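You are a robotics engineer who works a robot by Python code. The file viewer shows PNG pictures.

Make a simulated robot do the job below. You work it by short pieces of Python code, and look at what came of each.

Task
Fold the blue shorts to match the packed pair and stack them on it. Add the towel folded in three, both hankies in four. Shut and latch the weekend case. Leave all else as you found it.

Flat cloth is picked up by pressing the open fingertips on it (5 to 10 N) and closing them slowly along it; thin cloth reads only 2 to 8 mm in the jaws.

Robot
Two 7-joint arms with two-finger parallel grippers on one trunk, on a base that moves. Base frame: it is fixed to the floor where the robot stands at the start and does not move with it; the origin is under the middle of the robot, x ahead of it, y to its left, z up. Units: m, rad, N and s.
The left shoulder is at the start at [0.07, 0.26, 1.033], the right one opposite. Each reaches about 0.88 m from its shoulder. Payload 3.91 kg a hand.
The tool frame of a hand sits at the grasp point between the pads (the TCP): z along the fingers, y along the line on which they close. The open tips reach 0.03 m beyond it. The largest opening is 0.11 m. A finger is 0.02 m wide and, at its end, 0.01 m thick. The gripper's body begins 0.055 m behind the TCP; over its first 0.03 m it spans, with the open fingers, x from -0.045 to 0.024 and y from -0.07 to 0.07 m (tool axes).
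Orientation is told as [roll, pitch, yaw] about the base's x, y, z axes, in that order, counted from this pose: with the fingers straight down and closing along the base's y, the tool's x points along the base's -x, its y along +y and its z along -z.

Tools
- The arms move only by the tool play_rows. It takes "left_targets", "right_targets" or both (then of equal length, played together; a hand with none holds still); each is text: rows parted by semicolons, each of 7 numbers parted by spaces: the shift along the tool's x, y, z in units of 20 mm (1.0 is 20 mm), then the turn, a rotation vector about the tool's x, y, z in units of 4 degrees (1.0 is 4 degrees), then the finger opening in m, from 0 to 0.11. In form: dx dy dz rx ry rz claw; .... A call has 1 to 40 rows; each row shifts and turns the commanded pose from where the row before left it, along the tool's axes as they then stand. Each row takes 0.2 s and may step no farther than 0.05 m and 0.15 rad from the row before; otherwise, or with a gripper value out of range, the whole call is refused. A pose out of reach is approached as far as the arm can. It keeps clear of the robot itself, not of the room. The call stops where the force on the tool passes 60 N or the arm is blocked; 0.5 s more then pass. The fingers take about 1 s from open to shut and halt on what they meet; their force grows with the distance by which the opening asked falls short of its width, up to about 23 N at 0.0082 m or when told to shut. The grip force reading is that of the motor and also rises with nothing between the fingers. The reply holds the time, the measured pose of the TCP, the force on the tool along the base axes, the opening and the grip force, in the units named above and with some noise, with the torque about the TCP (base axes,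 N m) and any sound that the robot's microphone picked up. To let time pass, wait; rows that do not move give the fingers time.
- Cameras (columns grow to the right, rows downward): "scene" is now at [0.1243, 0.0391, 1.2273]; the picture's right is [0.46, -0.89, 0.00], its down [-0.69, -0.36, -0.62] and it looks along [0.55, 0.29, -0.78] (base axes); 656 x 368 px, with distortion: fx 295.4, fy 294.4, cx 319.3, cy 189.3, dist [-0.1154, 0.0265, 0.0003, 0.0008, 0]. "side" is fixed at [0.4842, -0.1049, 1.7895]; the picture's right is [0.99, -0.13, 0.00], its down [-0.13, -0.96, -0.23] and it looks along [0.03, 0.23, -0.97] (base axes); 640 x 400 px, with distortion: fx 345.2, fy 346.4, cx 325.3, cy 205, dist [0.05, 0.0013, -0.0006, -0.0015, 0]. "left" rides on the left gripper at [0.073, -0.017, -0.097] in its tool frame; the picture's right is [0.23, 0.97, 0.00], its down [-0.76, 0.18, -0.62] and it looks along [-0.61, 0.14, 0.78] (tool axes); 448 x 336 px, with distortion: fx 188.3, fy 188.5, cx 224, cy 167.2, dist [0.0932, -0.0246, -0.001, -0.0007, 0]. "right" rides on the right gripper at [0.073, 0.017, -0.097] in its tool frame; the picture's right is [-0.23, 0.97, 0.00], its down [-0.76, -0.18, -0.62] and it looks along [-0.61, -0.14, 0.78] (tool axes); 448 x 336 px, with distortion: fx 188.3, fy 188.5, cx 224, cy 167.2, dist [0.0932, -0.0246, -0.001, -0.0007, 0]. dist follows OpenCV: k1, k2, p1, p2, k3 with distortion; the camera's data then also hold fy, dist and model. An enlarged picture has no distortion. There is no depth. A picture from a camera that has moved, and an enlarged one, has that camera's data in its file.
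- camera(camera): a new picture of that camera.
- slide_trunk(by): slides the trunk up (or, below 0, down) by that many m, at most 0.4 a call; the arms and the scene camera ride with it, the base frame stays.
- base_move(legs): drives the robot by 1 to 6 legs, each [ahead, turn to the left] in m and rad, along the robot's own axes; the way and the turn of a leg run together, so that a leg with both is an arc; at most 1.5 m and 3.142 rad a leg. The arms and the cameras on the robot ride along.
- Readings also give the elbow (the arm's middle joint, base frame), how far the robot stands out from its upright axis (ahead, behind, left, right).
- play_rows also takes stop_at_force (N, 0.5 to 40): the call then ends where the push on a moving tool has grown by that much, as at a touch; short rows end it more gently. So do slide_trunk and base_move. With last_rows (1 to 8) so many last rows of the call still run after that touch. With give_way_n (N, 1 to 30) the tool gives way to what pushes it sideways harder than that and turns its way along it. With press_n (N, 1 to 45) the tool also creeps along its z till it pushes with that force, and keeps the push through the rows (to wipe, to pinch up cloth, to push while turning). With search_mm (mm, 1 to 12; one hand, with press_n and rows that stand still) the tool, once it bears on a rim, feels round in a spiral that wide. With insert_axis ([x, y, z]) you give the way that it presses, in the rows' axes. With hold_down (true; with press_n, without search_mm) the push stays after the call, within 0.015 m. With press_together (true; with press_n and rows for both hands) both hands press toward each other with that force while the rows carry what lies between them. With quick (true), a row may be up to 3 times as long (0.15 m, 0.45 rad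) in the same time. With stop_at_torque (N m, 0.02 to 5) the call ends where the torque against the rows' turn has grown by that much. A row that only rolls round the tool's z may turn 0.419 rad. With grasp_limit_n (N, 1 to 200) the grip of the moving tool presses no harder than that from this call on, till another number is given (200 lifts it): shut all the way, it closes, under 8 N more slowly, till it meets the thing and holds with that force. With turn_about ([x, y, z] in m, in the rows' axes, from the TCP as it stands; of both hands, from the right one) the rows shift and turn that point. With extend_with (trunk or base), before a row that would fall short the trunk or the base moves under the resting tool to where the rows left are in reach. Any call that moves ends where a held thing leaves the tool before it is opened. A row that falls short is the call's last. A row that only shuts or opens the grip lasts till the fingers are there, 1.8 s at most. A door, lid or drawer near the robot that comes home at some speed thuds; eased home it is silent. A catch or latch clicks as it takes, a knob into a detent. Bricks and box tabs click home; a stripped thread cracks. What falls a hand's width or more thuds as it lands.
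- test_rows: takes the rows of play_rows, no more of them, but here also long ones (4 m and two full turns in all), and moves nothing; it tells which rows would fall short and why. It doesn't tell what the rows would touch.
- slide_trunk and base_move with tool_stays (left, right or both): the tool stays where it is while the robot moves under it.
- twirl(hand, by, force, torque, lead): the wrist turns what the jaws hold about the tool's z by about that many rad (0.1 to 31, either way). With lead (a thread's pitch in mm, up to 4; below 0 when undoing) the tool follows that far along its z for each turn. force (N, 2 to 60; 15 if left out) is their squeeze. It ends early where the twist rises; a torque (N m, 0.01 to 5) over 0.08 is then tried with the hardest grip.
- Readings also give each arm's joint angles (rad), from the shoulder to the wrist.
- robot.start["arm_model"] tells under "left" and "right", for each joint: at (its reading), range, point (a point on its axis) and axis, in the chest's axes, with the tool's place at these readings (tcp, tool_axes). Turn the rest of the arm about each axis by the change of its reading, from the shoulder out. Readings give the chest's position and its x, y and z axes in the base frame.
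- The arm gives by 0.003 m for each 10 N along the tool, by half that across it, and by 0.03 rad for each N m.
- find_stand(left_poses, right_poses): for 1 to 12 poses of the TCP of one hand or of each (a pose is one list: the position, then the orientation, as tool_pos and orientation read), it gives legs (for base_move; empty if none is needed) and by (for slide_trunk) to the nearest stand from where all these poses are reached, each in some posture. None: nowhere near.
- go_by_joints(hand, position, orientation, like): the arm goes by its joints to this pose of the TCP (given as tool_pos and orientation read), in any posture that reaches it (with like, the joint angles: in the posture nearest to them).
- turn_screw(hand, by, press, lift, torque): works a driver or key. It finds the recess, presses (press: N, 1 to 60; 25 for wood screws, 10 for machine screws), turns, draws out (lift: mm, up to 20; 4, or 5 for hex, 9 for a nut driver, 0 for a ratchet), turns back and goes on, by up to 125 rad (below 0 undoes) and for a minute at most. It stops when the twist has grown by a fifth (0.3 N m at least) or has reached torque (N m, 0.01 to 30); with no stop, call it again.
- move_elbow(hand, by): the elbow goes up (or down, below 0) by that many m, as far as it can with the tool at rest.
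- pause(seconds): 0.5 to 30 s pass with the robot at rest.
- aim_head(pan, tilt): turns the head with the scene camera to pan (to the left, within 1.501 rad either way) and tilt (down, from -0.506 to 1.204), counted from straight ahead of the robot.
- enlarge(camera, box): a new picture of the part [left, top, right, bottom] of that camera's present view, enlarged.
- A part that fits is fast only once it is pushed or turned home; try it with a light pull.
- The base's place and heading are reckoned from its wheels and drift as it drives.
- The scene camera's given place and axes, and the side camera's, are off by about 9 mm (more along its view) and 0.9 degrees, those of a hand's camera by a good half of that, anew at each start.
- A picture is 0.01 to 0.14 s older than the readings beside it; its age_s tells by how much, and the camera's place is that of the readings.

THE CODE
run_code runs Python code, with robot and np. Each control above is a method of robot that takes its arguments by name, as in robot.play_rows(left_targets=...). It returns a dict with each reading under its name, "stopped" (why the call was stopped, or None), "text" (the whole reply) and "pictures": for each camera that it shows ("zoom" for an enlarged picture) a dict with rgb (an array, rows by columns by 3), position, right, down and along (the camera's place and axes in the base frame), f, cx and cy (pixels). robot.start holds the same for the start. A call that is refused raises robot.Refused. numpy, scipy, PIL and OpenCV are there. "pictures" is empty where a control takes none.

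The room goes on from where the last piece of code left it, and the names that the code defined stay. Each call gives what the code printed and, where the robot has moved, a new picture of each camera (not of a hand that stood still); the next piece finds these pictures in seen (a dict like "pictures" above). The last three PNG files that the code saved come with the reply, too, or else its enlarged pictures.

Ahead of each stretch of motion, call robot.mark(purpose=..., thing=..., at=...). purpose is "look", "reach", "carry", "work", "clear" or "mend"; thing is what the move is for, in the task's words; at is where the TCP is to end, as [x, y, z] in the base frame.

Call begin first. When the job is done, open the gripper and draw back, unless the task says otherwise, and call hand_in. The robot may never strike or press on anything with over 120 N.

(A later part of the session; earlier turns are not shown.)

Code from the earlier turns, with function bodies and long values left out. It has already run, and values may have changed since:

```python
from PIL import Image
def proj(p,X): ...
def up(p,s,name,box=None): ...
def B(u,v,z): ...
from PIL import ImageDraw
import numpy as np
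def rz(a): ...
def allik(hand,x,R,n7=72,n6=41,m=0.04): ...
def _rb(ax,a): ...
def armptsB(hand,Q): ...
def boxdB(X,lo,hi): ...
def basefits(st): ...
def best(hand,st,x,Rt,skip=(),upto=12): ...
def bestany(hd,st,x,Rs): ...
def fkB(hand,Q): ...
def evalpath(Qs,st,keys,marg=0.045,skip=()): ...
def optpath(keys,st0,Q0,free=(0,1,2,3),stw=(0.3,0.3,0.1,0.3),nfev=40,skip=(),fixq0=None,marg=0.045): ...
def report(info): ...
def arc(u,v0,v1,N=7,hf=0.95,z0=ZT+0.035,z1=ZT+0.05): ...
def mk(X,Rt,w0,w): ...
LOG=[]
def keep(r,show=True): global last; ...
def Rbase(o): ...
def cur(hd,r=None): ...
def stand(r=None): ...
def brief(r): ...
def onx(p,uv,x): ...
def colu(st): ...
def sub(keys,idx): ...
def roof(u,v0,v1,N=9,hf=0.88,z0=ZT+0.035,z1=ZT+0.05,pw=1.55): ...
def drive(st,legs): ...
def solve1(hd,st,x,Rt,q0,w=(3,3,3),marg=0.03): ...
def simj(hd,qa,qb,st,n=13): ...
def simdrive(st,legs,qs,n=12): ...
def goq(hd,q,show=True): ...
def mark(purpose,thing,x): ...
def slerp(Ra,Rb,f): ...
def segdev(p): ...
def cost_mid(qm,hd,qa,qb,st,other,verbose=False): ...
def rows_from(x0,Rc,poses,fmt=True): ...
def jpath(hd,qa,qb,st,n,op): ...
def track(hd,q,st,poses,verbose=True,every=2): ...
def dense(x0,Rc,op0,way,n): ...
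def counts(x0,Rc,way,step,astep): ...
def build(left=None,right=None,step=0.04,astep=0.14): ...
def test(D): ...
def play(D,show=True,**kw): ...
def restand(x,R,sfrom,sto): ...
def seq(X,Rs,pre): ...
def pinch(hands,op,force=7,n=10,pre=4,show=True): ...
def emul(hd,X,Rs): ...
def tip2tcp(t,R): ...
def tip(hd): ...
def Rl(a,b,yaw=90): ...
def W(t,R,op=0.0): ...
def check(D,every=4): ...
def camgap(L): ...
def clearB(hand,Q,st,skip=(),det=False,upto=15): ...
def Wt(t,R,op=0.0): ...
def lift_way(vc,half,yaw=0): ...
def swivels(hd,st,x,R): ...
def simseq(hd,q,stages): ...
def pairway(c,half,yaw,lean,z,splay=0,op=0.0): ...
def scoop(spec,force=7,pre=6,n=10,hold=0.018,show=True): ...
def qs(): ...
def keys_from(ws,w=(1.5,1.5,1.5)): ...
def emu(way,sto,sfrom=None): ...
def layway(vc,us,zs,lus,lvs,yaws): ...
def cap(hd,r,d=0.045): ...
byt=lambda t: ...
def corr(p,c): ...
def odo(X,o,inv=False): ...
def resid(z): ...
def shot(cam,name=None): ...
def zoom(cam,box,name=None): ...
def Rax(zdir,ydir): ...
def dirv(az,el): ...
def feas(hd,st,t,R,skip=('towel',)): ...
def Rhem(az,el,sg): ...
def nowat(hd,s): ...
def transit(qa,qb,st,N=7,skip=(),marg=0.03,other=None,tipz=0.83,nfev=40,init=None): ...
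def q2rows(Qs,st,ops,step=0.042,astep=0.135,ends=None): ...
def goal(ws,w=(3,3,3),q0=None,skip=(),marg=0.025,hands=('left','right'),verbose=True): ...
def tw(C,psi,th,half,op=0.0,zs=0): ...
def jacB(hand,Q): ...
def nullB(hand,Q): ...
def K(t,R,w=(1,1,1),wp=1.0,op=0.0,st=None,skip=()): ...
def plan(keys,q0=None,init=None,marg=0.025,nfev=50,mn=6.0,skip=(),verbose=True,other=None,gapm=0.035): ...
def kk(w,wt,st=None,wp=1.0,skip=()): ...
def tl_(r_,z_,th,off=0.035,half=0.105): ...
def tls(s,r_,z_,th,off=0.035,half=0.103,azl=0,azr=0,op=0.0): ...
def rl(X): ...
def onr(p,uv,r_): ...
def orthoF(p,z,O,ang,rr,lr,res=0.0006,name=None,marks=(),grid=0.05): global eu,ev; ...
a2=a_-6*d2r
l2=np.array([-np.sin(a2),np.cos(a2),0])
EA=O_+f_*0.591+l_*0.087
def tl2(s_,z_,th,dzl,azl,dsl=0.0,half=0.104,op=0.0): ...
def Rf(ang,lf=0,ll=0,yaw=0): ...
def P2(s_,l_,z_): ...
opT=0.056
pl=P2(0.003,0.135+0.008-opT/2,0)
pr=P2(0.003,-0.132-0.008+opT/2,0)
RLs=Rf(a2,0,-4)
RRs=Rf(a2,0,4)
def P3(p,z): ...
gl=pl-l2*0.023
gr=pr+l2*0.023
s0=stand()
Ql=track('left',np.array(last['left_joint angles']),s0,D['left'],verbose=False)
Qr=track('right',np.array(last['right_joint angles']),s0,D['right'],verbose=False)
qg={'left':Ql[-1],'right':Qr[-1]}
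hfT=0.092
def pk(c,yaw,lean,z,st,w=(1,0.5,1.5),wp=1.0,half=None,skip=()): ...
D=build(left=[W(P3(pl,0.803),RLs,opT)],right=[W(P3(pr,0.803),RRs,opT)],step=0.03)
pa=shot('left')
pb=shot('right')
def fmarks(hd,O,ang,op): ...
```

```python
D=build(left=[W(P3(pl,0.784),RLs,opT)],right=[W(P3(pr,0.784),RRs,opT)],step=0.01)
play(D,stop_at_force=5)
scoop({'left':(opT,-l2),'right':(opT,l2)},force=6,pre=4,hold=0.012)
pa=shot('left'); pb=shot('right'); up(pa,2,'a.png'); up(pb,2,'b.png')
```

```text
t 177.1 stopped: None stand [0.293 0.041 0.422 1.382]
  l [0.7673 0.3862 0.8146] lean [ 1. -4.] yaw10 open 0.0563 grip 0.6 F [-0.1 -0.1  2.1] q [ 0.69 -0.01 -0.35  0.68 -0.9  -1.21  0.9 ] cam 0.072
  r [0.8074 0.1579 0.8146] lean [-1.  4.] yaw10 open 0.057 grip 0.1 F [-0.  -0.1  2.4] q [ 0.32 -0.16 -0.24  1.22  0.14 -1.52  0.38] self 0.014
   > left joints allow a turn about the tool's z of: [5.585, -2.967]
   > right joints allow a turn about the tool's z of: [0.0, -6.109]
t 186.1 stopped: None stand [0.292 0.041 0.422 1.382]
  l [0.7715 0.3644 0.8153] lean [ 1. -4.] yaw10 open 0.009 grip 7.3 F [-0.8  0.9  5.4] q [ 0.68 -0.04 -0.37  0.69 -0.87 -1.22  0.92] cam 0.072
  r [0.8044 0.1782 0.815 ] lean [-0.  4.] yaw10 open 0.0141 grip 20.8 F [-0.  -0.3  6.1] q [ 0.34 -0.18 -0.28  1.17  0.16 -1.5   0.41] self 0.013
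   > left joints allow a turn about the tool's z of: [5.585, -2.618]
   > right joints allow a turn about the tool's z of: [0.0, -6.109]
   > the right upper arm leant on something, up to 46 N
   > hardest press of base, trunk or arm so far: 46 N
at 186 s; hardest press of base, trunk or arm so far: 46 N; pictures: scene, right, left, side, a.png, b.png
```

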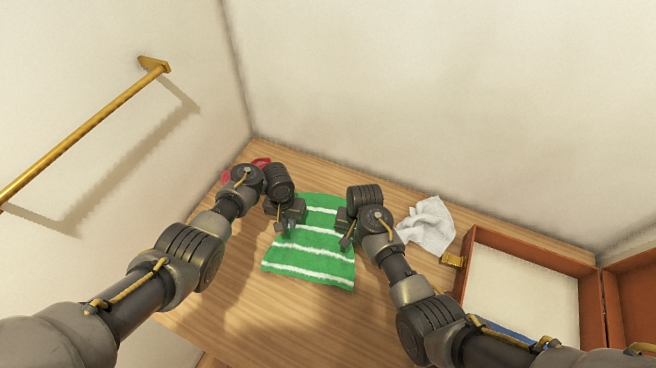

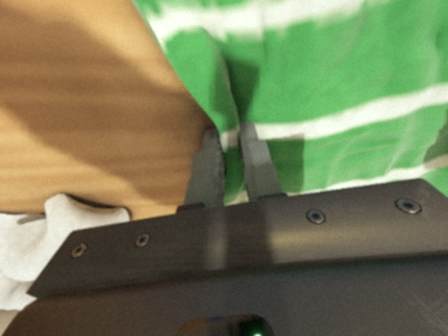

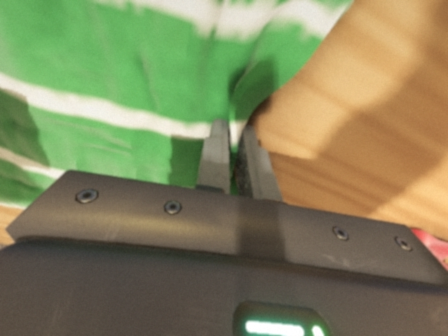

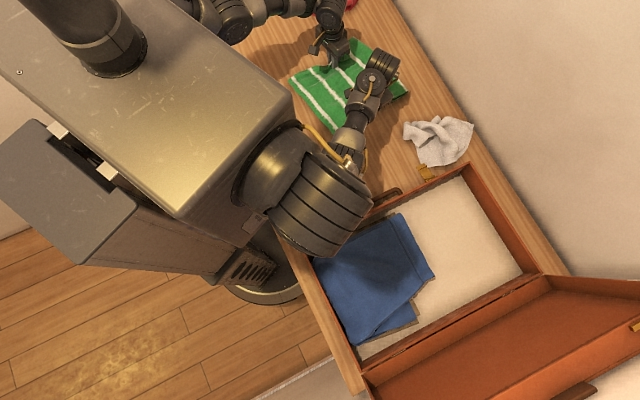

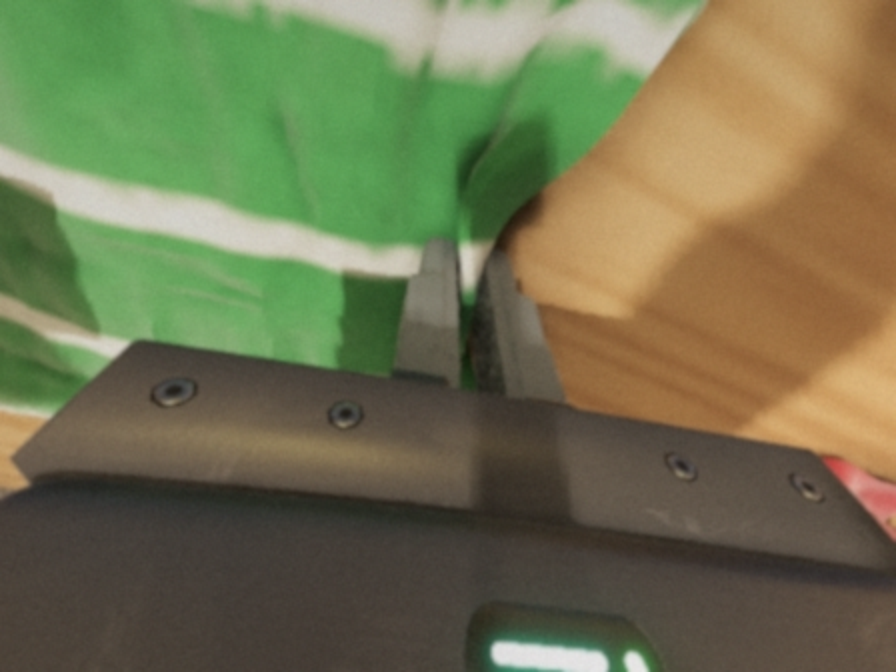

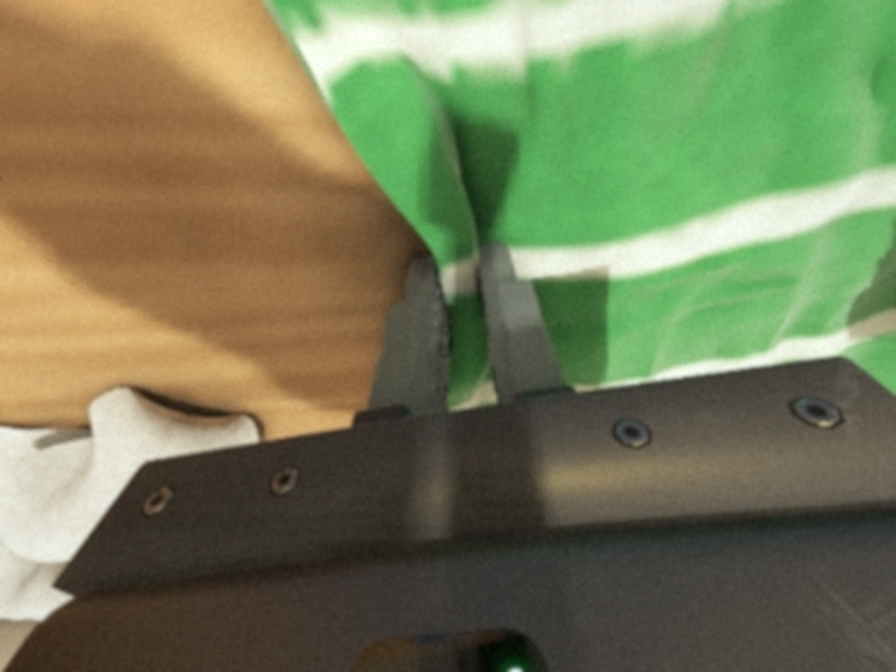

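```python
print(last['text'])
r=robot.camera(camera='left'); print(r.keys()); print(r['text'][:1500])
```

```text
time: 186.1
left_tool_pos: [0.6112, 0.5954, 0.8153]
left_orientation: [-0.07, -0.002, 0.511]
left_contact_force: [-1.1, 0.6, 5.4]
left_mean force: [-0.84, 1.3, 5.75]
left_moment: [-0.01, 0.02, -0.01]
left_opening: 0.009
left_gripper_force: 7.3
left_joint angles: [0.682, -0.042, -0.368, 0.688, -0.874, -1.222, 0.918]
left_elbow: [0.346, 0.53, 1.107]
right_tool_pos: [0.7028, 0.4299, 0.815]
right_orientation: [0.071, -0.009, 0.504]
right_contact_force: [0.1, -0.3, 6.1]
right_mean force: [-0.15, -0.16, 6.02]
right_moment: [-0.03, 0.08, 0.03]
right_opening: 0.0141
right_gripper_force: 20.8
right_joint angles: [0.344, -0.176, -0.278, 1.168, 0.161, -1.501, 0.407]
right_elbow: [0.553, 0.152, 1.043]
left joints allow a turn about the tool's z of: [5.585, -2.618]
right joints allow a turn about the tool's z of: [0.0, -6.109]
the right upper arm leant on something, up to 46 N
trunk travel left (down, up): [-0.892, 0.048]
robot x, y, heading: [0.2669, 0.1337, 0.751]
stands out: [0.62, 0.28, 0.32, 0.33]
chest position: [0.2625, 0.1335, 1.3819]
chest axes: [[0.73, 0.6835, 0.0012], [-0.6835, 0.73, -0.0001], [-0.001, -0.0007, 1.0]]
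head pan, tilt: [0.0, 0.949]
hardest press of base, trunk or arm so far: 46 N
dict_keys(['stopped', 'text', 'taken', 'pictures'])
taken
at 186 s; hardest press of base, trunk or arm so far: 46 N; pictures: none, as the robot has not moved
```

```python
s0=stand(); s1=np.array([s0[0],s0[1],-0.50,s0[3]])
tl,tr=tip('left'),tip('right'); c0=(tl+tr)[:2]/2; print(tl,tr,np.linalg.norm(tl-tr))
hfT=np.linalg.norm(tl-tr)/2+0.002
def rel(st,x,y): return np.array(st[:2])+rz(st[2])[:2,:2]@[x,y]
ks=[pk(c0,10,4,0.85,s0,w=(1,1,1.5)),pk(c0,10,14,0.93,s0),pk(rel(s0,0.56,0.0),24,33,1.06,s0,wp=(0.3,0.3,1)),pk(rel(s1,0.56,0.0),24+np.degrees(s1[2]-s0[2]),33,1.06,s1,wp=(0.3,0.3,1)),
    pk((0.85,-0.29),-3,35,1.02,s1),pk((0.895,-0.298),0,35,0.94,s1),pk((0.82,-0.298),0,30,0.865,s1),pk((0.745,-0.298),0,20,0.805,s1)]
I=plan({'left':[k[0] for k in ks],'right':[k[1] for k in ks]},nfev=40)
D=build(left=I['way']['left'][:3],right=I['way']['right'][:3],step=0.03); check(D,2)
```

```text
[0.772  0.3624 0.7854] [0.8043 0.1803 0.7851] 0.18493278111820216
cost 4.264
l 0 [0.772 0.364 0.85 ] az  47 el -80 dev [-10.  -4.  -2.] q [ 0.56 -0.04 -0.36  1.14 -1.   -1.53  1.13] table 0.157 self0.062 cam0.064 gap0.033
l 1 [0.773 0.365 0.929] az 171 el -65 dev [-12.  37.   0.] q [ 1.   -0.23 -0.04  0.37 -0.82 -1.89  0.84] wallB 0.146 self0.101 cam0.026 gap0.051
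l 2 [0.766 0.357 1.06 ] az  27 el -50 dev [-5. -7. -1.] q [ 0.38 -0.18 -0.19  1.99 -1.11 -1.86  1.25] rail 0.205 self0.018 cam0.047 gap0.040
l 3 [ 0.868 -0.188  1.057] az 151 el -64 dev [-6. 58. -5.] q [ 1.23 -0.25  0.27  0.29 -0.58 -2.03  0.88] wallB 0.059 self0.120 cam0.023 gap0.095
l 4 [ 0.857 -0.198  1.018] az 164 el -63 dev [-9. 61.  2.] q [ 1.15 -0.26  0.27  0.34 -0.44 -1.95  1.09] wallB 0.058 self0.114 cam0.042 gap0.062
l 5 [ 0.895 -0.204  0.94 ] az  -5 el -73 dev [-2. 18.  0.] q [ 0.7  -0.11 -0.41  1.14 -0.57 -1.63  1.47] wallB 0.149 self0.072 cam0.076 gap0.035
l 6 [ 0.82  -0.204  0.865] az -11 el -70 dev [-0. 11.  0.] q [ 0.55 -0.04 -0.69  1.24 -0.48 -1.5   1.64] case 0.077 self0.056 cam0.089 gap0.035
l 7 [ 0.745 -0.203  0.805] az -12 el -78 dev [-1.  8.  0.] q [ 0.46 -0.09 -0.73  1.17 -0.46 -1.45  1.66] case 0.021 self0.034 cam0.092 gap0.034
r 0 [0.805 0.178 0.85 ] az  52 el -82 dev [-2. -2.  0.] q [ 0.29 -0.12 -0.38  1.47  0.2  -1.64  0.45] case 0.155 self0.017 cam0.028 gap0.033
r 1 [0.805 0.178 0.93 ] az  38 el -78 dev [-2.  3. -0.] q [ 0.33 -0.06 -0.48  1.71  0.21 -1.83  0.52] case 0.151 self0.031 cam0.020 gap0.051
r 2 [0.841 0.184 1.06 ] az  33 el -58 dev [-1.  1.  0.] q [ 0.43  0.02 -0.52  2.01  0.11 -1.85  0.43] case 0.160 self0.055 cam0.014 gap0.040
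r 3 [ 0.738 -0.31   1.06 ] az -16 el -56 dev [-3. -0. -0.] q [ 0.39  0.01 -0.48  2.03  0.12 -1.8   0.37] lid 0.115 self0.049 cam0.014 gap0.095
r 4 [ 0.845 -0.384  1.02 ] az  -8 el -57 dev [7. 2. 1.] q [ 0.55 -0.19 -0.07  1.5  -0.07 -1.5  -0.2 ] lid 0.033 self0.045 cam0.024 gap0.062
r 5 [ 0.895 -0.392  0.94 ] az  -6 el -54 dev [ 7. -1. -0.] q [ 0.62 -0.18 -0.04  1.1  -0.11 -1.13 -0.25] lid 0.023 self0.057 cam0.052 gap0.035
r 6 [ 0.82  -0.392  0.865] az  -7 el -62 dev [ 7.  2. -0.] q [ 0.47 -0.13 -0.06  1.18 -0.11 -1.19 -0.26] lid 0.023 self0.041 cam0.047 gap0.035
r 7 [ 0.745 -0.392  0.805] az  -9 el -76 dev [6. 6. 0.] q [ 0.42 -0.08 -0.1   1.15 -0.1  -1.34 -0.26] lid 0.021 self0.042 cam0.036 gap0.034
16 left hand would fall short: row 9, 10, 11, 12, 13, 14, 15, 16 (row 9: joint 5, 6 at its end (1 is at the shoulder); short by 0.01 m and 0.087 rad; another posture of the arm reaches the last pose; with extend_with the robot looks for a place from which the rows are in reach)
l 0 [0.77  0.363 0.837] e0.000 [ 0.63 -0.03 -0.37  0.87 -0.95 -1.32  1.03] elb [0.48 0.39 1.09] cam 0.071 self 0.074
l 2 [0.768 0.361 0.88 ] e0.000 [ 0.57 -0.04 -0.36  1.13 -1.04 -1.52  1.17] elb [0.47 0.38 1.08] self 0.064 cam 0.065
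l 4 [0.776 0.362 0.918] e0.000 [ 0.74 -0.2  -0.04  0.81 -1.12 -1.85  1.07] elb [0.53 0.35 1.13] cam 0.036 self 0.072
l 6 [0.784 0.363 0.957] e0.000 [ 0.99 -0.24 -0.02  0.38 -0.85 -1.9   0.86] elb [0.58 0.36 1.21] cam 0.025 self 0.100
l 8 [0.776 0.359 0.985] e0.020 [ 0.99 -0.24  0.12  0.44 -1.42 -1.96  1.42] elb [0.58 0.36 1.21] cam 0.042 self 0.101
l 10 [0.768 0.356 1.013] e0.021 [ 0.5  -0.13 -0.34  1.55 -0.22 -1.96  0.44] elb [0.46 0.34 1.07] cam 0.005 self 0.042
l 12 [0.76  0.353 1.041] e0.000 [ 0.5  -0.02 -0.53  1.77  0.01 -1.95  0.45] elb [0.44 0.37 1.06] cam 0.009 self 0.055
l 14 [0.752 0.349 1.069] e0.000 [ 0.49  0.11 -0.68  1.96 -0.   -1.84  0.69] elb [0.42 0.41 1.06] cam 0.027 self 0.076
l 15 [0.749 0.348 1.083] e0.000 [ 0.53  0.2  -0.79  2.03 -0.02 -1.79  0.87] elb [0.42 0.44 1.07] cam 0.039 self 0.094
r 0 [0.804 0.177 0.837] e0.000 [ 0.32 -0.16 -0.31  1.28  0.18 -1.55  0.42] elb [ 0.57 -0.04  1.04] self 0.013 cam 0.032
r 2 [0.802 0.175 0.88 ] e0.000 [ 0.29 -0.12 -0.38  1.47  0.2  -1.64  0.45] elb [ 0.56 -0.06  1.03] self 0.017 cam 0.028
r 4 [0.801 0.175 0.919] e0.000 [ 0.31 -0.09 -0.44  1.6   0.21 -1.74  0.48] elb [ 0.57 -0.07  1.03] cam 0.023 self 0.024
r 6 [0.799 0.174 0.959] e0.000 [ 0.33 -0.06 -0.48  1.71  0.22 -1.83  0.52] elb [ 0.58 -0.07  1.03] cam 0.019 self 0.031
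r 8 [0.806 0.174 0.987] e0.000 [ 0.35 -0.03 -0.51  1.79  0.2  -1.84  0.51] elb [ 0.59 -0.08  1.04] cam 0.018 self 0.038
r 10 [0.812 0.175 1.015] e0.000 [ 0.37 -0.01 -0.52  1.86  0.17 -1.85  0.5 ] elb [ 0.6  -0.09  1.04] cam 0.017 self 0.044
r 12 [0.818 0.175 1.043] e0.000 [ 0.39  0.01 -0.53  1.93  0.15 -1.85  0.48] elb [ 0.61 -0.09  1.04] cam 0.016 self 0.049
r 14 [0.825 0.175 1.071] e0.000 [ 0.42  0.02 -0.53  1.99  0.14 -1.85  0.45] elb [ 0.62 -0.09  1.05] cam 0.014 self 0.054
r 15 [0.828 0.175 1.085] e0.000 [ 0.43  0.03 -0.53  2.01  0.13 -1.85  0.43] elb [ 0.63 -0.09  1.05] cam 0.014 self 0.056
gap 0.033
at 186 s; hardest press of base, trunk or arm so far: 46 N; pictures: scene, side
```

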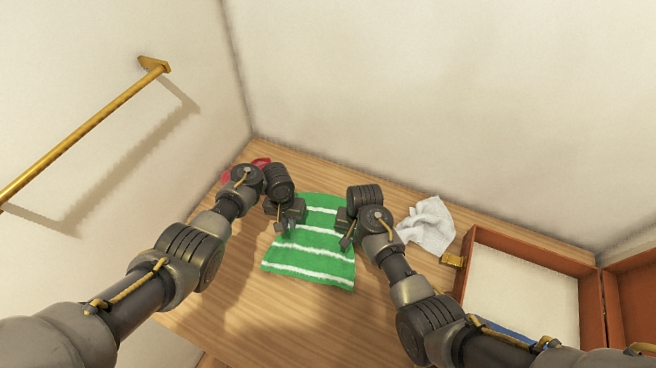

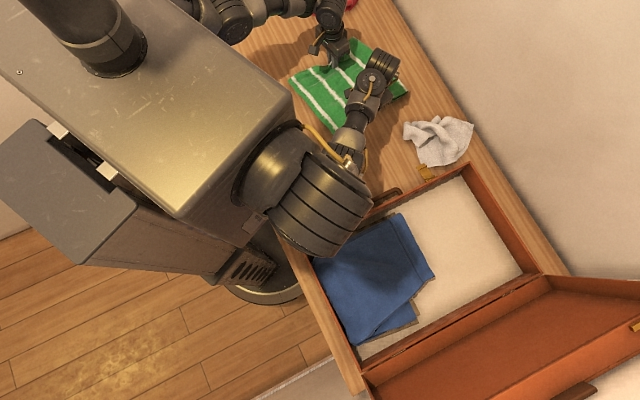

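```python
ini={'left':np.array([0.5,0.1,-0.55,1.7,-0.8,-1.5,1.5]),'right':np.array([0.45,0.0,-0.5,1.7,0.2,-1.6,0.2])}
ks[0]=pk(c0,10,8,0.85,s0,w=(1,1,1.5)); ks[1]=pk(c0,10,22,0.93,s0,w=(1,1,1.5))
I=plan({'left':[k[0] for k in ks],'right':[k[1] for k in ks]},init=ini,nfev=60)
D=build(left=I['way']['left'][:3],right=I['way']['right'][:3],step=0.03); check(D,2)
```

```text
cost 0.226
l 0 [0.772 0.364 0.85 ] az   6 el -76 dev [-3. -6. -0.] q [ 0.5   0.   -0.31  1.25 -1.05 -1.39  1.11] table 0.159 self0.063 cam0.070 gap0.044
l 1 [0.772 0.364 0.93 ] az  12 el -59 dev [-5. -9. -0.] q [ 0.39  0.11 -0.4   1.7  -0.98 -1.39  1.2 ] rail 0.191 self0.071 cam0.075 gap0.048
l 2 [0.764 0.356 1.06 ] az  20 el -43 dev [ -0. -14.  -0.] q [ 0.39  0.09 -0.44  2.07 -0.89 -1.65  1.36] rail 0.194 self0.067 cam0.071 gap0.052
l 3 [ 0.829 -0.145  1.06 ] az -30 el -44 dev [ -3. -13.  -1.] q [ 0.39  0.05 -0.43  2.06 -0.88 -1.71  1.33] case 0.218 self0.059 cam0.066 gap0.051
l 4 [ 0.855 -0.196  1.02 ] az -13 el -56 dev [2. 1. 0.] q [ 0.6  -0.04 -0.57  1.63 -0.71 -1.8   1.66] case 0.205 self0.065 cam0.076 gap0.039
l 5 [ 0.895 -0.204  0.94 ] az  -8 el -59 dev [0. 5. 0.] q [ 0.71  0.03 -0.75  1.29 -0.62 -1.52  1.79] case 0.133 self0.088 cam0.094 gap0.035
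l 6 [ 0.82  -0.204  0.865] az -10 el -66 dev [0. 6. 0.] q [ 0.6   0.01 -0.83  1.26 -0.57 -1.47  1.85] case 0.073 self0.067 cam0.098 gap0.035
l 7 [ 0.745 -0.203  0.805] az -11 el -76 dev [-1.  6.  0.] q [ 0.49 -0.08 -0.78  1.16 -0.59 -1.43  1.83] case 0.021 self0.041 cam0.099 gap0.034
r 0 [0.805 0.178 0.85 ] az  40 el -81 dev [-0.  0. -0.] q [ 0.3  -0.1  -0.43  1.47  0.21 -1.64  0.48] case 0.151 self0.022 cam0.029 gap0.044
r 1 [0.805 0.178 0.93 ] az  31 el -70 dev [-3.  3. -1.] q [ 0.31  0.03 -0.6   1.79  0.24 -1.72  0.6 ] case 0.137 self0.046 cam0.029 gap0.048
r 2 [0.841 0.184 1.06 ] az  33 el -57 dev [-1.  0.  0.] q [ 0.43  0.05 -0.57  2.02  0.16 -1.83  0.44] case 0.159 self0.061 cam0.015 gap0.052
r 3 [ 0.738 -0.31   1.06 ] az -16 el -56 dev [-4. -1. -0.] q [ 0.4   0.03 -0.51  2.03  0.17 -1.8   0.35] lid 0.115 self0.053 cam0.014 gap0.051
r 4 [ 0.845 -0.384  1.02 ] az  -9 el -57 dev [7. 2. 1.] q [ 0.56 -0.19 -0.08  1.5  -0.03 -1.5  -0.23] lid 0.033 self0.045 cam0.023 gap0.039
r 5 [ 0.895 -0.392  0.94 ] az  -6 el -54 dev [ 7. -1. -0.] q [ 0.62 -0.19 -0.03  1.1  -0.08 -1.13 -0.28] lid 0.023 self0.056 cam0.052 gap0.035
r 6 [ 0.82  -0.392  0.865] az  -7 el -62 dev [ 7.  3. -0.] q [ 0.47 -0.14 -0.06  1.18 -0.09 -1.19 -0.29] lid 0.023 self0.040 cam0.047 gap0.035
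r 7 [ 0.745 -0.392  0.805] az  -9 el -76 dev [6. 7. 0.] q [ 0.42 -0.08 -0.1   1.15 -0.07 -1.34 -0.29] lid 0.021 self0.041 cam0.036 gap0.034
11 every row is in reach
l 0 [0.769 0.364 0.837] e0.000 [ 0.61 -0.01 -0.35  0.91 -0.97 -1.29  1.03] elb [0.48 0.39 1.09] cam 0.073 self 0.074
l 2 [0.765 0.364 0.879] e0.000 [ 0.51  0.01 -0.32  1.24 -1.08 -1.38  1.15] elb [0.44 0.39 1.07] self 0.065 cam 0.072
l 4 [0.759 0.362 0.93 ] e0.000 [ 0.42  0.06 -0.35  1.56 -1.08 -1.4   1.22] elb [0.41 0.39 1.05] self 0.065 cam 0.074
l 6 [0.754 0.359 0.981] e0.000 [ 0.38  0.1  -0.38  1.78 -1.03 -1.44  1.28] elb [0.39 0.4  1.04] self 0.069 cam 0.076
l 8 [0.749 0.354 1.03 ] e0.000 [ 0.36  0.07 -0.37  1.94 -1.01 -1.55  1.33] elb [0.39 0.39 1.04] self 0.062 cam 0.073
l 10 [0.744 0.349 1.08 ] e0.000 [ 0.38  0.06 -0.39  2.07 -0.99 -1.65  1.4 ] elb [0.4  0.38 1.04] self 0.060 cam 0.071
r 0 [0.803 0.177 0.837] e0.000 [ 0.32 -0.15 -0.33  1.28  0.18 -1.55  0.42] elb [ 0.57 -0.05  1.04] self 0.014 cam 0.033
r 2 [0.801 0.175 0.88 ] e0.000 [ 0.3  -0.1  -0.43  1.47  0.22 -1.64  0.47] elb [ 0.57 -0.07  1.03] self 0.022 cam 0.029
r 4 [0.798 0.174 0.932] e0.000 [ 0.29 -0.01 -0.55  1.69  0.24 -1.69  0.54] elb [ 0.58 -0.09  1.03] cam 0.029 self 0.037
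r 6 [0.802 0.173 0.984] e0.000 [ 0.33  0.05 -0.61  1.84  0.23 -1.75  0.58] elb [ 0.6  -0.11  1.03] cam 0.027 self 0.050
r 8 [0.815 0.174 1.034] e0.000 [ 0.38  0.06 -0.61  1.94  0.2  -1.79  0.52] elb [ 0.62 -0.11  1.04] cam 0.021 self 0.057
r 10 [0.827 0.175 1.085] e0.000 [ 0.44  0.06 -0.57  2.02  0.17 -1.83  0.43] elb [ 0.63 -0.1   1.05] cam 0.015 self 0.062
gap 0.044
at 186 s; hardest press of base, trunk or arm so far: 46 N; pictures: scene, side
```

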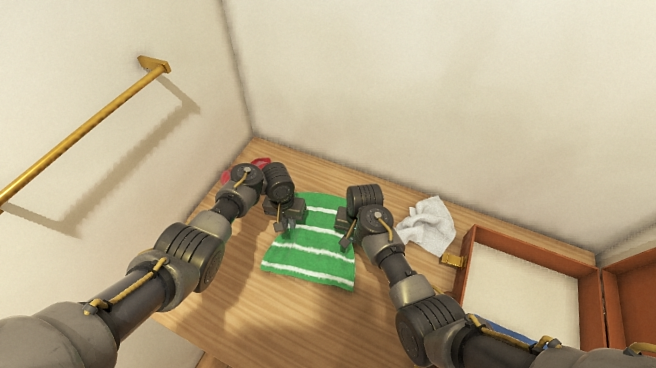

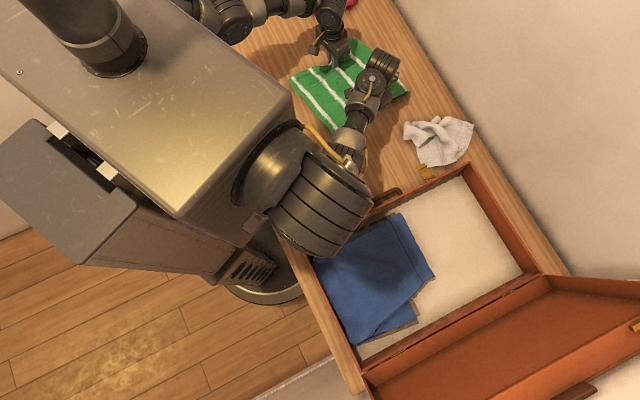

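```python
mark('carry','towel',P3(c0,0.88))
D=build(left=I['way']['left'][:1],right=I['way']['right'][:1],step=0.02); play(D)
pa=shot('left'); pb=shot('right'); up(pa,2,'a.png'); up(pb,2,'b.png'); zoom('side',(260,10,440,150),'c.png');
```

```text
t 187.4 stopped: None stand [0.293 0.041 0.422 1.382]
  l [0.7646 0.3632 0.8757] lean [13.  2.] yaw11 open 0.0077 grip 5.2 F [-0.3 -0.1 -0.5] q [ 0.5   0.01 -0.32  1.24 -1.04 -1.39  1.12] self 0.064
  r [0.7997 0.177  0.8776] lean [6. 5.] yaw11 open 0.0139 grip 20.7 F [ 0.3  0.6 -0.5] q [ 0.3  -0.1  -0.44  1.47  0.22 -1.64  0.47] self 0.021
   > left joints allow a turn about the tool's z of: [5.76, -3.142]
   > right joints allow a turn about the tool's z of: [1.92, -4.887]
   > the right upper arm leant on something, up to 53 N
   > hardest press of base, trunk or arm so far: 51 N
at 188 s; hardest press of base, trunk or arm so far: 51 N; pictures: scene, right, left, side, a.png, b.png, c.png
```

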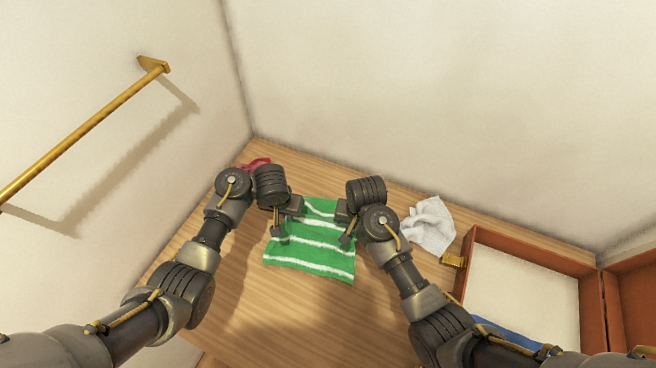

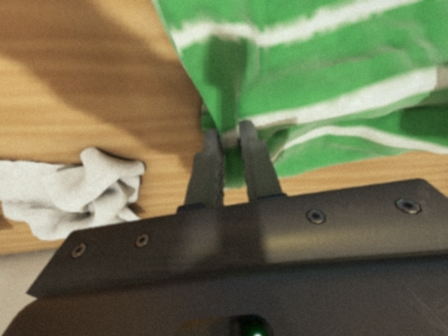

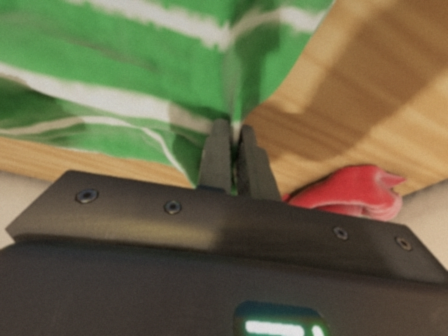

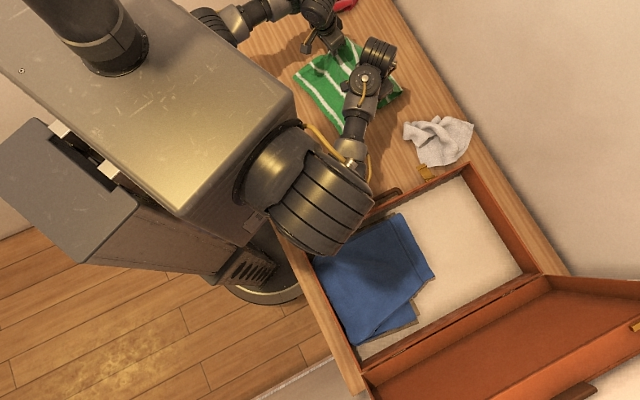

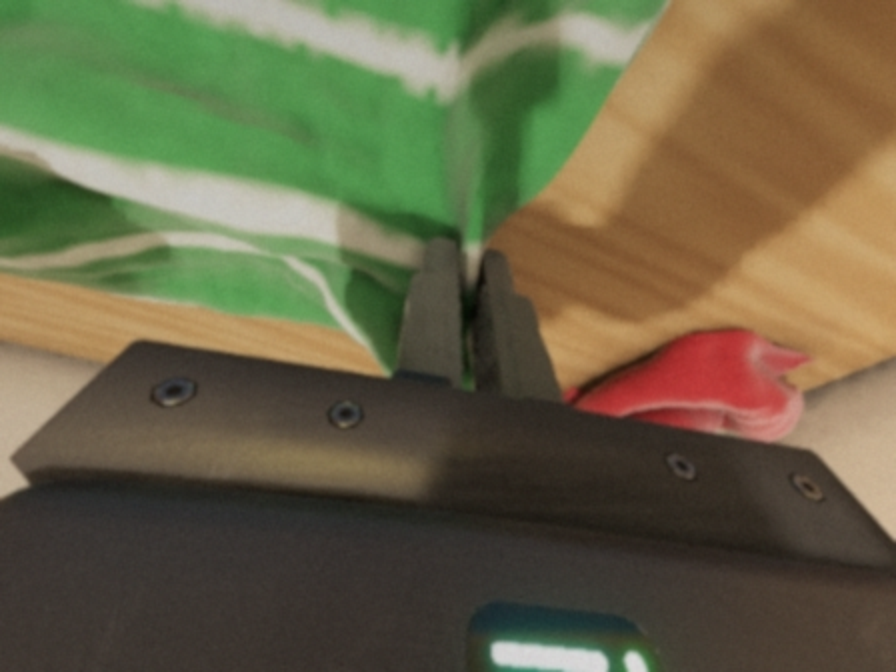

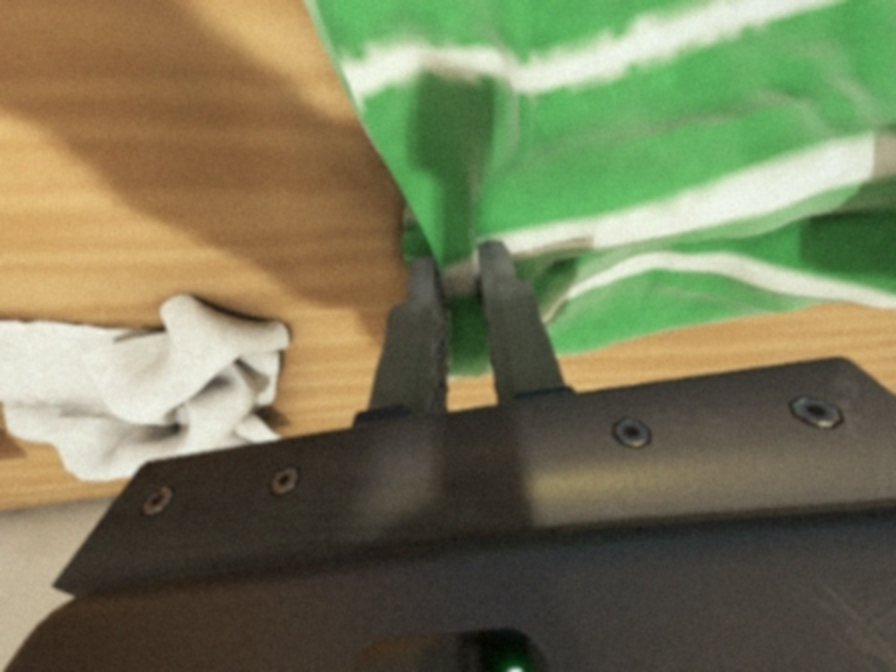

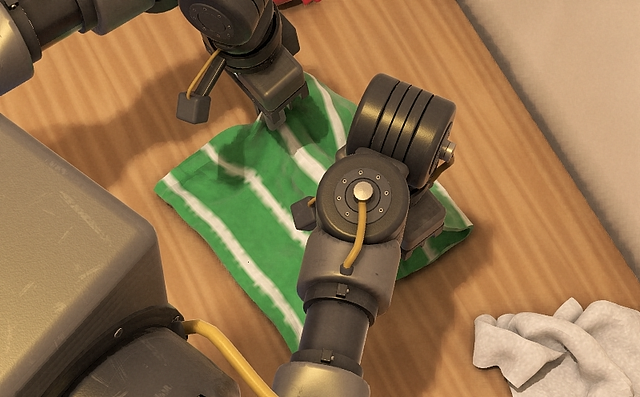

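```python
def drawpts(p,pts,name,s=2):
    im=Image.fromarray(p['rgb']).resize((p['rgb'].shape[1]*s,p['rgb'].shape[0]*s),Image.BICUBIC); dr=ImageDraw.Draw(im)
    for lab,x in pts:
        q=np.ravel(proj(p,B(*x)))[:2]; q=(q+0.5)*s-0.5; dr.ellipse([q[0]-3,q[1]-3,q[0]+3,q[1]+3],outline=(255,0,255)); dr.text((q[0]+4,q[1]),lab,fill=(255,255,0))
    im.save(name)
pts=[('%.2f,%.2f'%(s,l),P2(s,l,0.782)) for s in (-0.03,0.0,0.03,0.06,0.1) for l in (0.09,0.11,0.13)]
drawpts(pa,pts,'a.png')
zoom('scene',(240,170,380,290),'b.png'); zoom('side',(290,20,370,90),'c.png');
```

```text
at 188 s; hardest press of base, trunk or arm so far: 51 N; pictures: a.png, b.png, c.png
```

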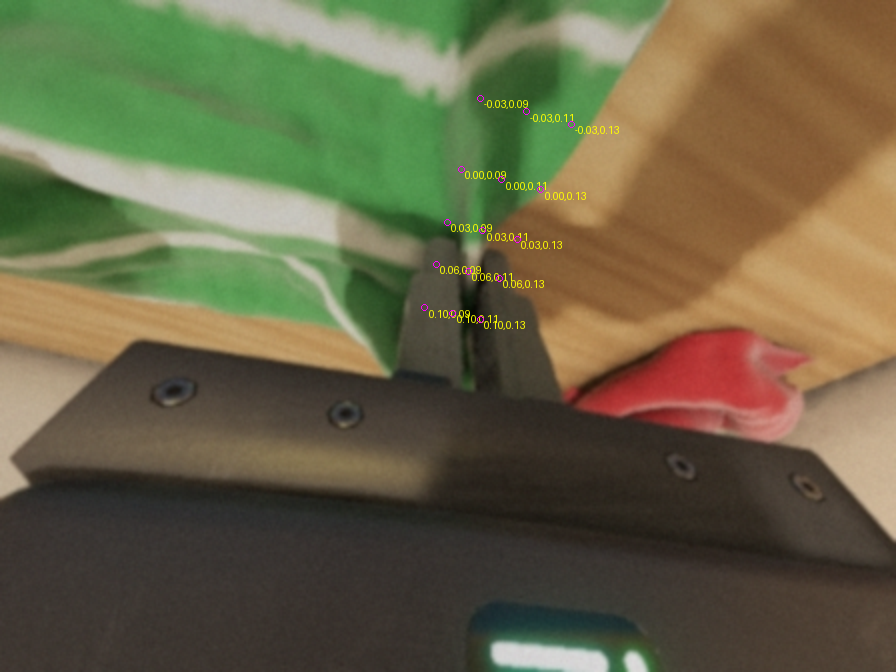

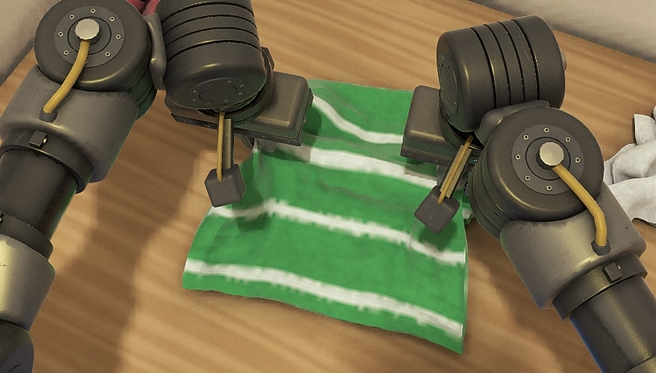

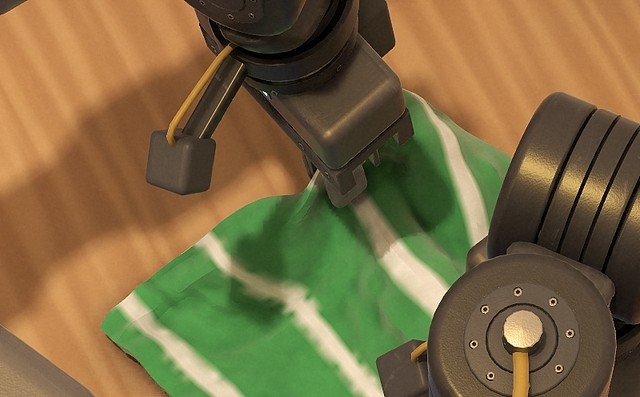

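```python
tl=tip('left')
Rlook=Rf(a2,8,-22,-40)
D=build(left=[W(tl,Rlook)],step=0.02); 
if check(D,2):
    mark('mend','towel',W(tl,Rlook)[0]); play(D)
    pa=shot('left'); drawpts(pa,pts,'a.png'); up(pa,2,'b.png')
```

```text
6 every row is in reach
l 0 [0.765 0.365 0.875] e0.000 [ 0.51  0.02 -0.28  1.21 -1.13 -1.33  1.04] elb [0.44 0.39 1.07] self 0.067 cam 0.069
l 2 [0.765 0.369 0.875] e0.000 [ 0.55  0.04 -0.24  1.13 -1.26 -1.18  0.89] elb [0.45 0.41 1.08] cam 0.069 self 0.078
l 4 [0.765 0.373 0.874] e0.000 [ 0.62  0.08 -0.23  1.   -1.34 -1.02  0.69] elb [0.46 0.43 1.09] cam 0.071 self 0.091
l 5 [0.765 0.374 0.874] e0.000 [ 0.66  0.09 -0.24  0.91 -1.37 -0.95  0.57] elb [0.47 0.44 1.1 ] cam 0.073 self 0.097
gap 0.048
t 189.8 stopped: None stand [0.294 0.042 0.422 1.382]
  l [0.7661 0.3745 0.8742] lean [ 12. -21.] yaw-32 open 0.0069 grip 3.2 F [-0.1  0.  -0.6] q [ 0.66  0.09 -0.24  0.91 -1.37 -0.94  0.56] cam 0.073
  r [0.8003 0.1775 0.877 ] lean [6. 5.] yaw11 open 0.0139 grip 20.5 F [ 0.1  0.9 -0.2] q [ 0.3  -0.1  -0.43  1.46  0.22 -1.64  0.47] self 0.021
   > left joints allow a turn about the tool's z of: [4.887, -2.793]
   > hardest press of base, trunk or arm so far: 51 N
at 190 s; hardest press of base, trunk or arm so far: 51 N; pictures: scene, left, side, a.png, b.png
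```

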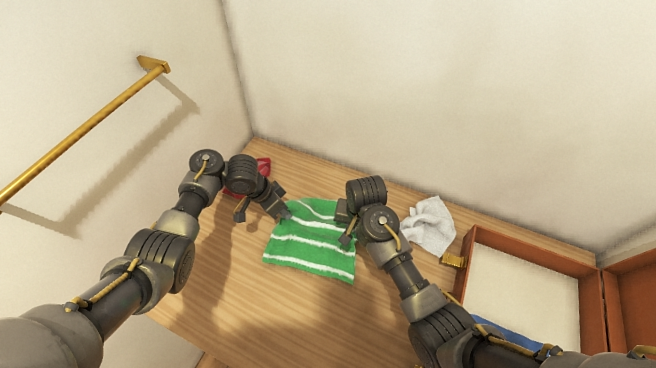

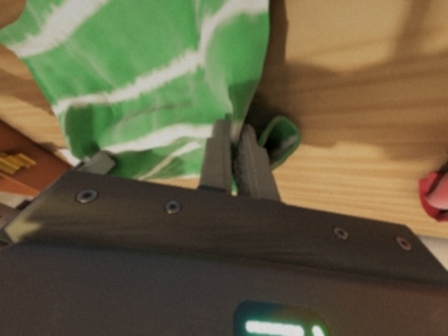

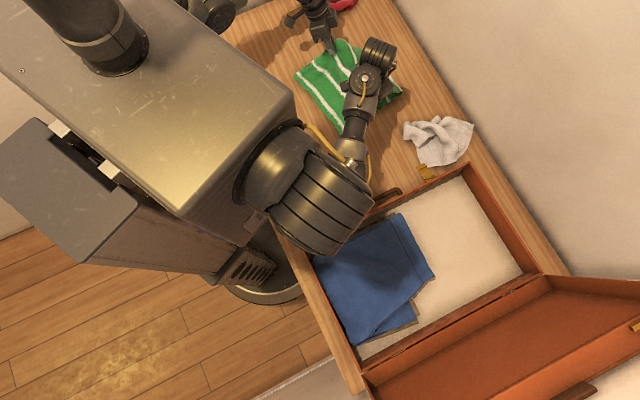

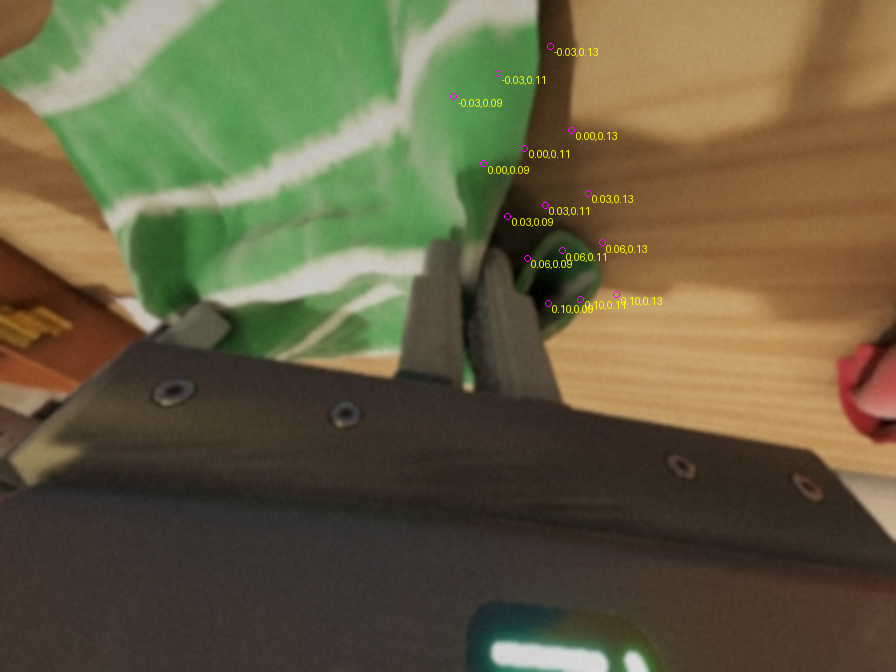

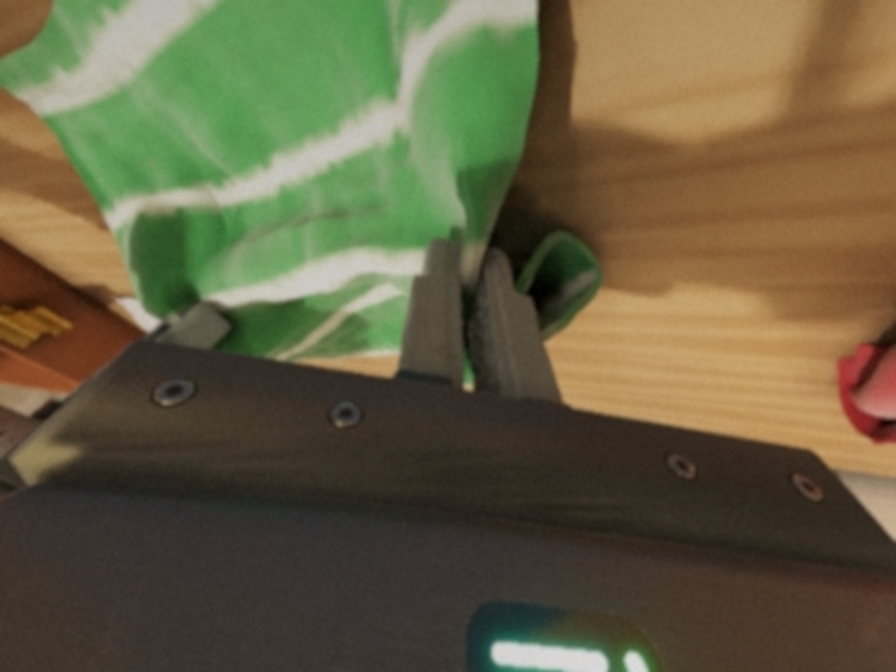

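```python
z1=zoom('left',(215,75,315,185)); a=z1['rgb'].astype(float)/255; Image.fromarray((255*np.clip(a**0.5*1.1,0,1)).astype('u1')).resize((z1['rgb'].shape[1]*2,z1['rgb'].shape[0]*2),Image.BICUBIC).save('a.png')
z2=zoom('scene',(255,180,325,250),'b.png'); z3=zoom('side',(300,20,370,80),'c.png')
```

```text
at 190 s; hardest press of base, trunk or arm so far: 51 N; pictures: a.png, b.png, c.png
```

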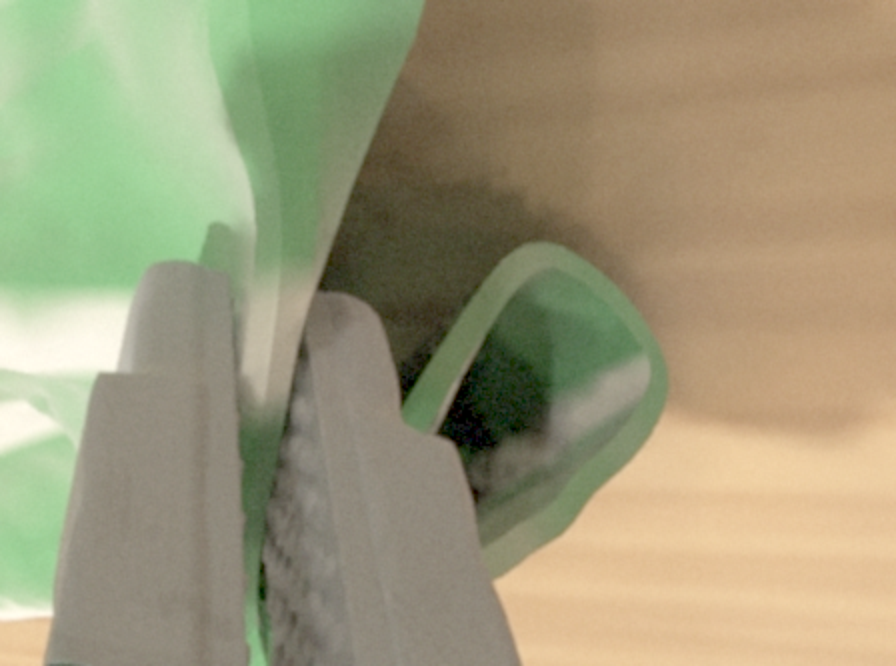

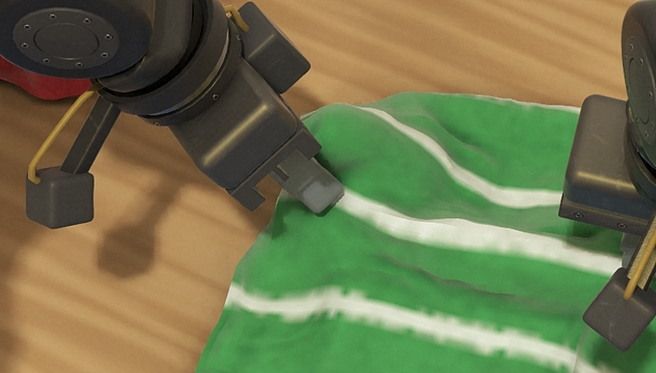

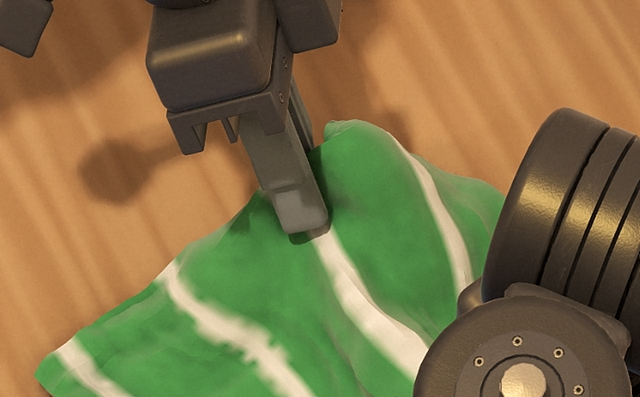

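```python
for r in LOG:
    if 'left_opening' in r and (r['left_opening']<0.02 or r['right_opening']<0.02): print(r['time'],r['left_opening'],r['left_gripper_force'],'|',r['right_opening'],r['right_gripper_force'])
```

```text
37.5 0.0094 23.2 | 0.0034 19.2
41.2 0.0083 22.7 | 0.0032 17.7
48.2 0.0083 23.3 | 0.0032 18.2
49.4 0.0083 23.1 | 0.0032 18.4
53.3 0.009 23.0 | 0.004 20.0
59.5 0.0086 22.9 | 0.0034 18.7
70.9 0.0 18.3 | 0.0749 0.1
72.2 0.0 18.3 | 0.0749 0.0
75.9 0.0 17.9 | 0.0749 0.1
92.6 0.0122 22.3 | 0.0125 22.4
97.0 0.011 19.0 | 0.0118 20.3
104.7 0.011 20.0 | 0.0046 14.5
107.1 0.011 19.9 | 0.0046 14.6
108.4 0.011 19.4 | 0.0046 14.4
116.6 0.0109 18.9 | 0.0046 14.6
117.7 0.011 19.2 | 0.0046 14.2
135.1 0.0042 22.9 | 0.0029 23.5
136.2 0.0042 23.8 | 0.0029 23.2
140.6 0.0042 23.1 | 0.0026 22.7
144.7 0.0042 23.0 | 0.0026 22.7
147.3 0.0042 23.3 | 0.0026 23.2
150.6 0.0042 23.0 | 0.0026 22.7
151.8 0.0042 23.3 | 0.0026 22.9
152.9 0.0042 22.7 | 0.0026 22.9
159.0 0.0042 23.5 | 0.0026 22.0
167.3 0.0042 22.9 | 0.0026 22.5
186.1 0.009 7.3 | 0.0141 20.8
187.4 0.0077 5.2 | 0.0139 20.7
189.8 0.0069 3.2 | 0.0139 20.5
at 190 s; hardest press of base, trunk or arm so far: 51 N; pictures: none, as the robot has not moved
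```

```python
tl=tip('left'); 
wl=[I['way']['left'][0]]
D=build(left=wl,step=0.02); 
if check(D,3):
    mark('carry','towel',wl[0][0]); play(D,grasp_limit_n=25)
```

```text
6 every row is in reach
l 0 [0.766 0.373 0.875] e0.000 [ 0.62  0.08 -0.24  1.   -1.35 -1.01  0.69] elb [0.46 0.43 1.09] cam 0.072 self 0.091
l 3 [0.765 0.367 0.877] e0.000 [ 0.53  0.03 -0.25  1.19 -1.22 -1.25  0.99] elb [0.45 0.4  1.07] cam 0.069 self 0.073
l 5 [0.765 0.364 0.879] e0.000 [ 0.5   0.01 -0.31  1.25 -1.07 -1.39  1.13] elb [0.44 0.39 1.06] self 0.063 cam 0.070
gap 0.041
t 191.3 stopped: None stand [0.293 0.041 0.422 1.382]
  l [0.7644 0.3629 0.8787] lean [13.  1.] yaw11 open 0.0069 grip 3.2 F [ 0.1 -0.3 -0.3] q [ 0.5   0.   -0.3   1.25 -1.08 -1.39  1.13] self 0.063
  r [0.8002 0.1772 0.8773] lean [6. 5.] yaw11 open 0.0139 grip 20.4 F [ 0.1  0.4 -0.2] q [ 0.3  -0.1  -0.43  1.46  0.22 -1.64  0.47] self 0.021
   > left joints allow a turn about the tool's z of: [5.76, -3.142]
   > hardest press of base, trunk or arm so far: 51 N
at 191 s; hardest press of base, trunk or arm so far: 51 N; pictures: scene, left, side
```

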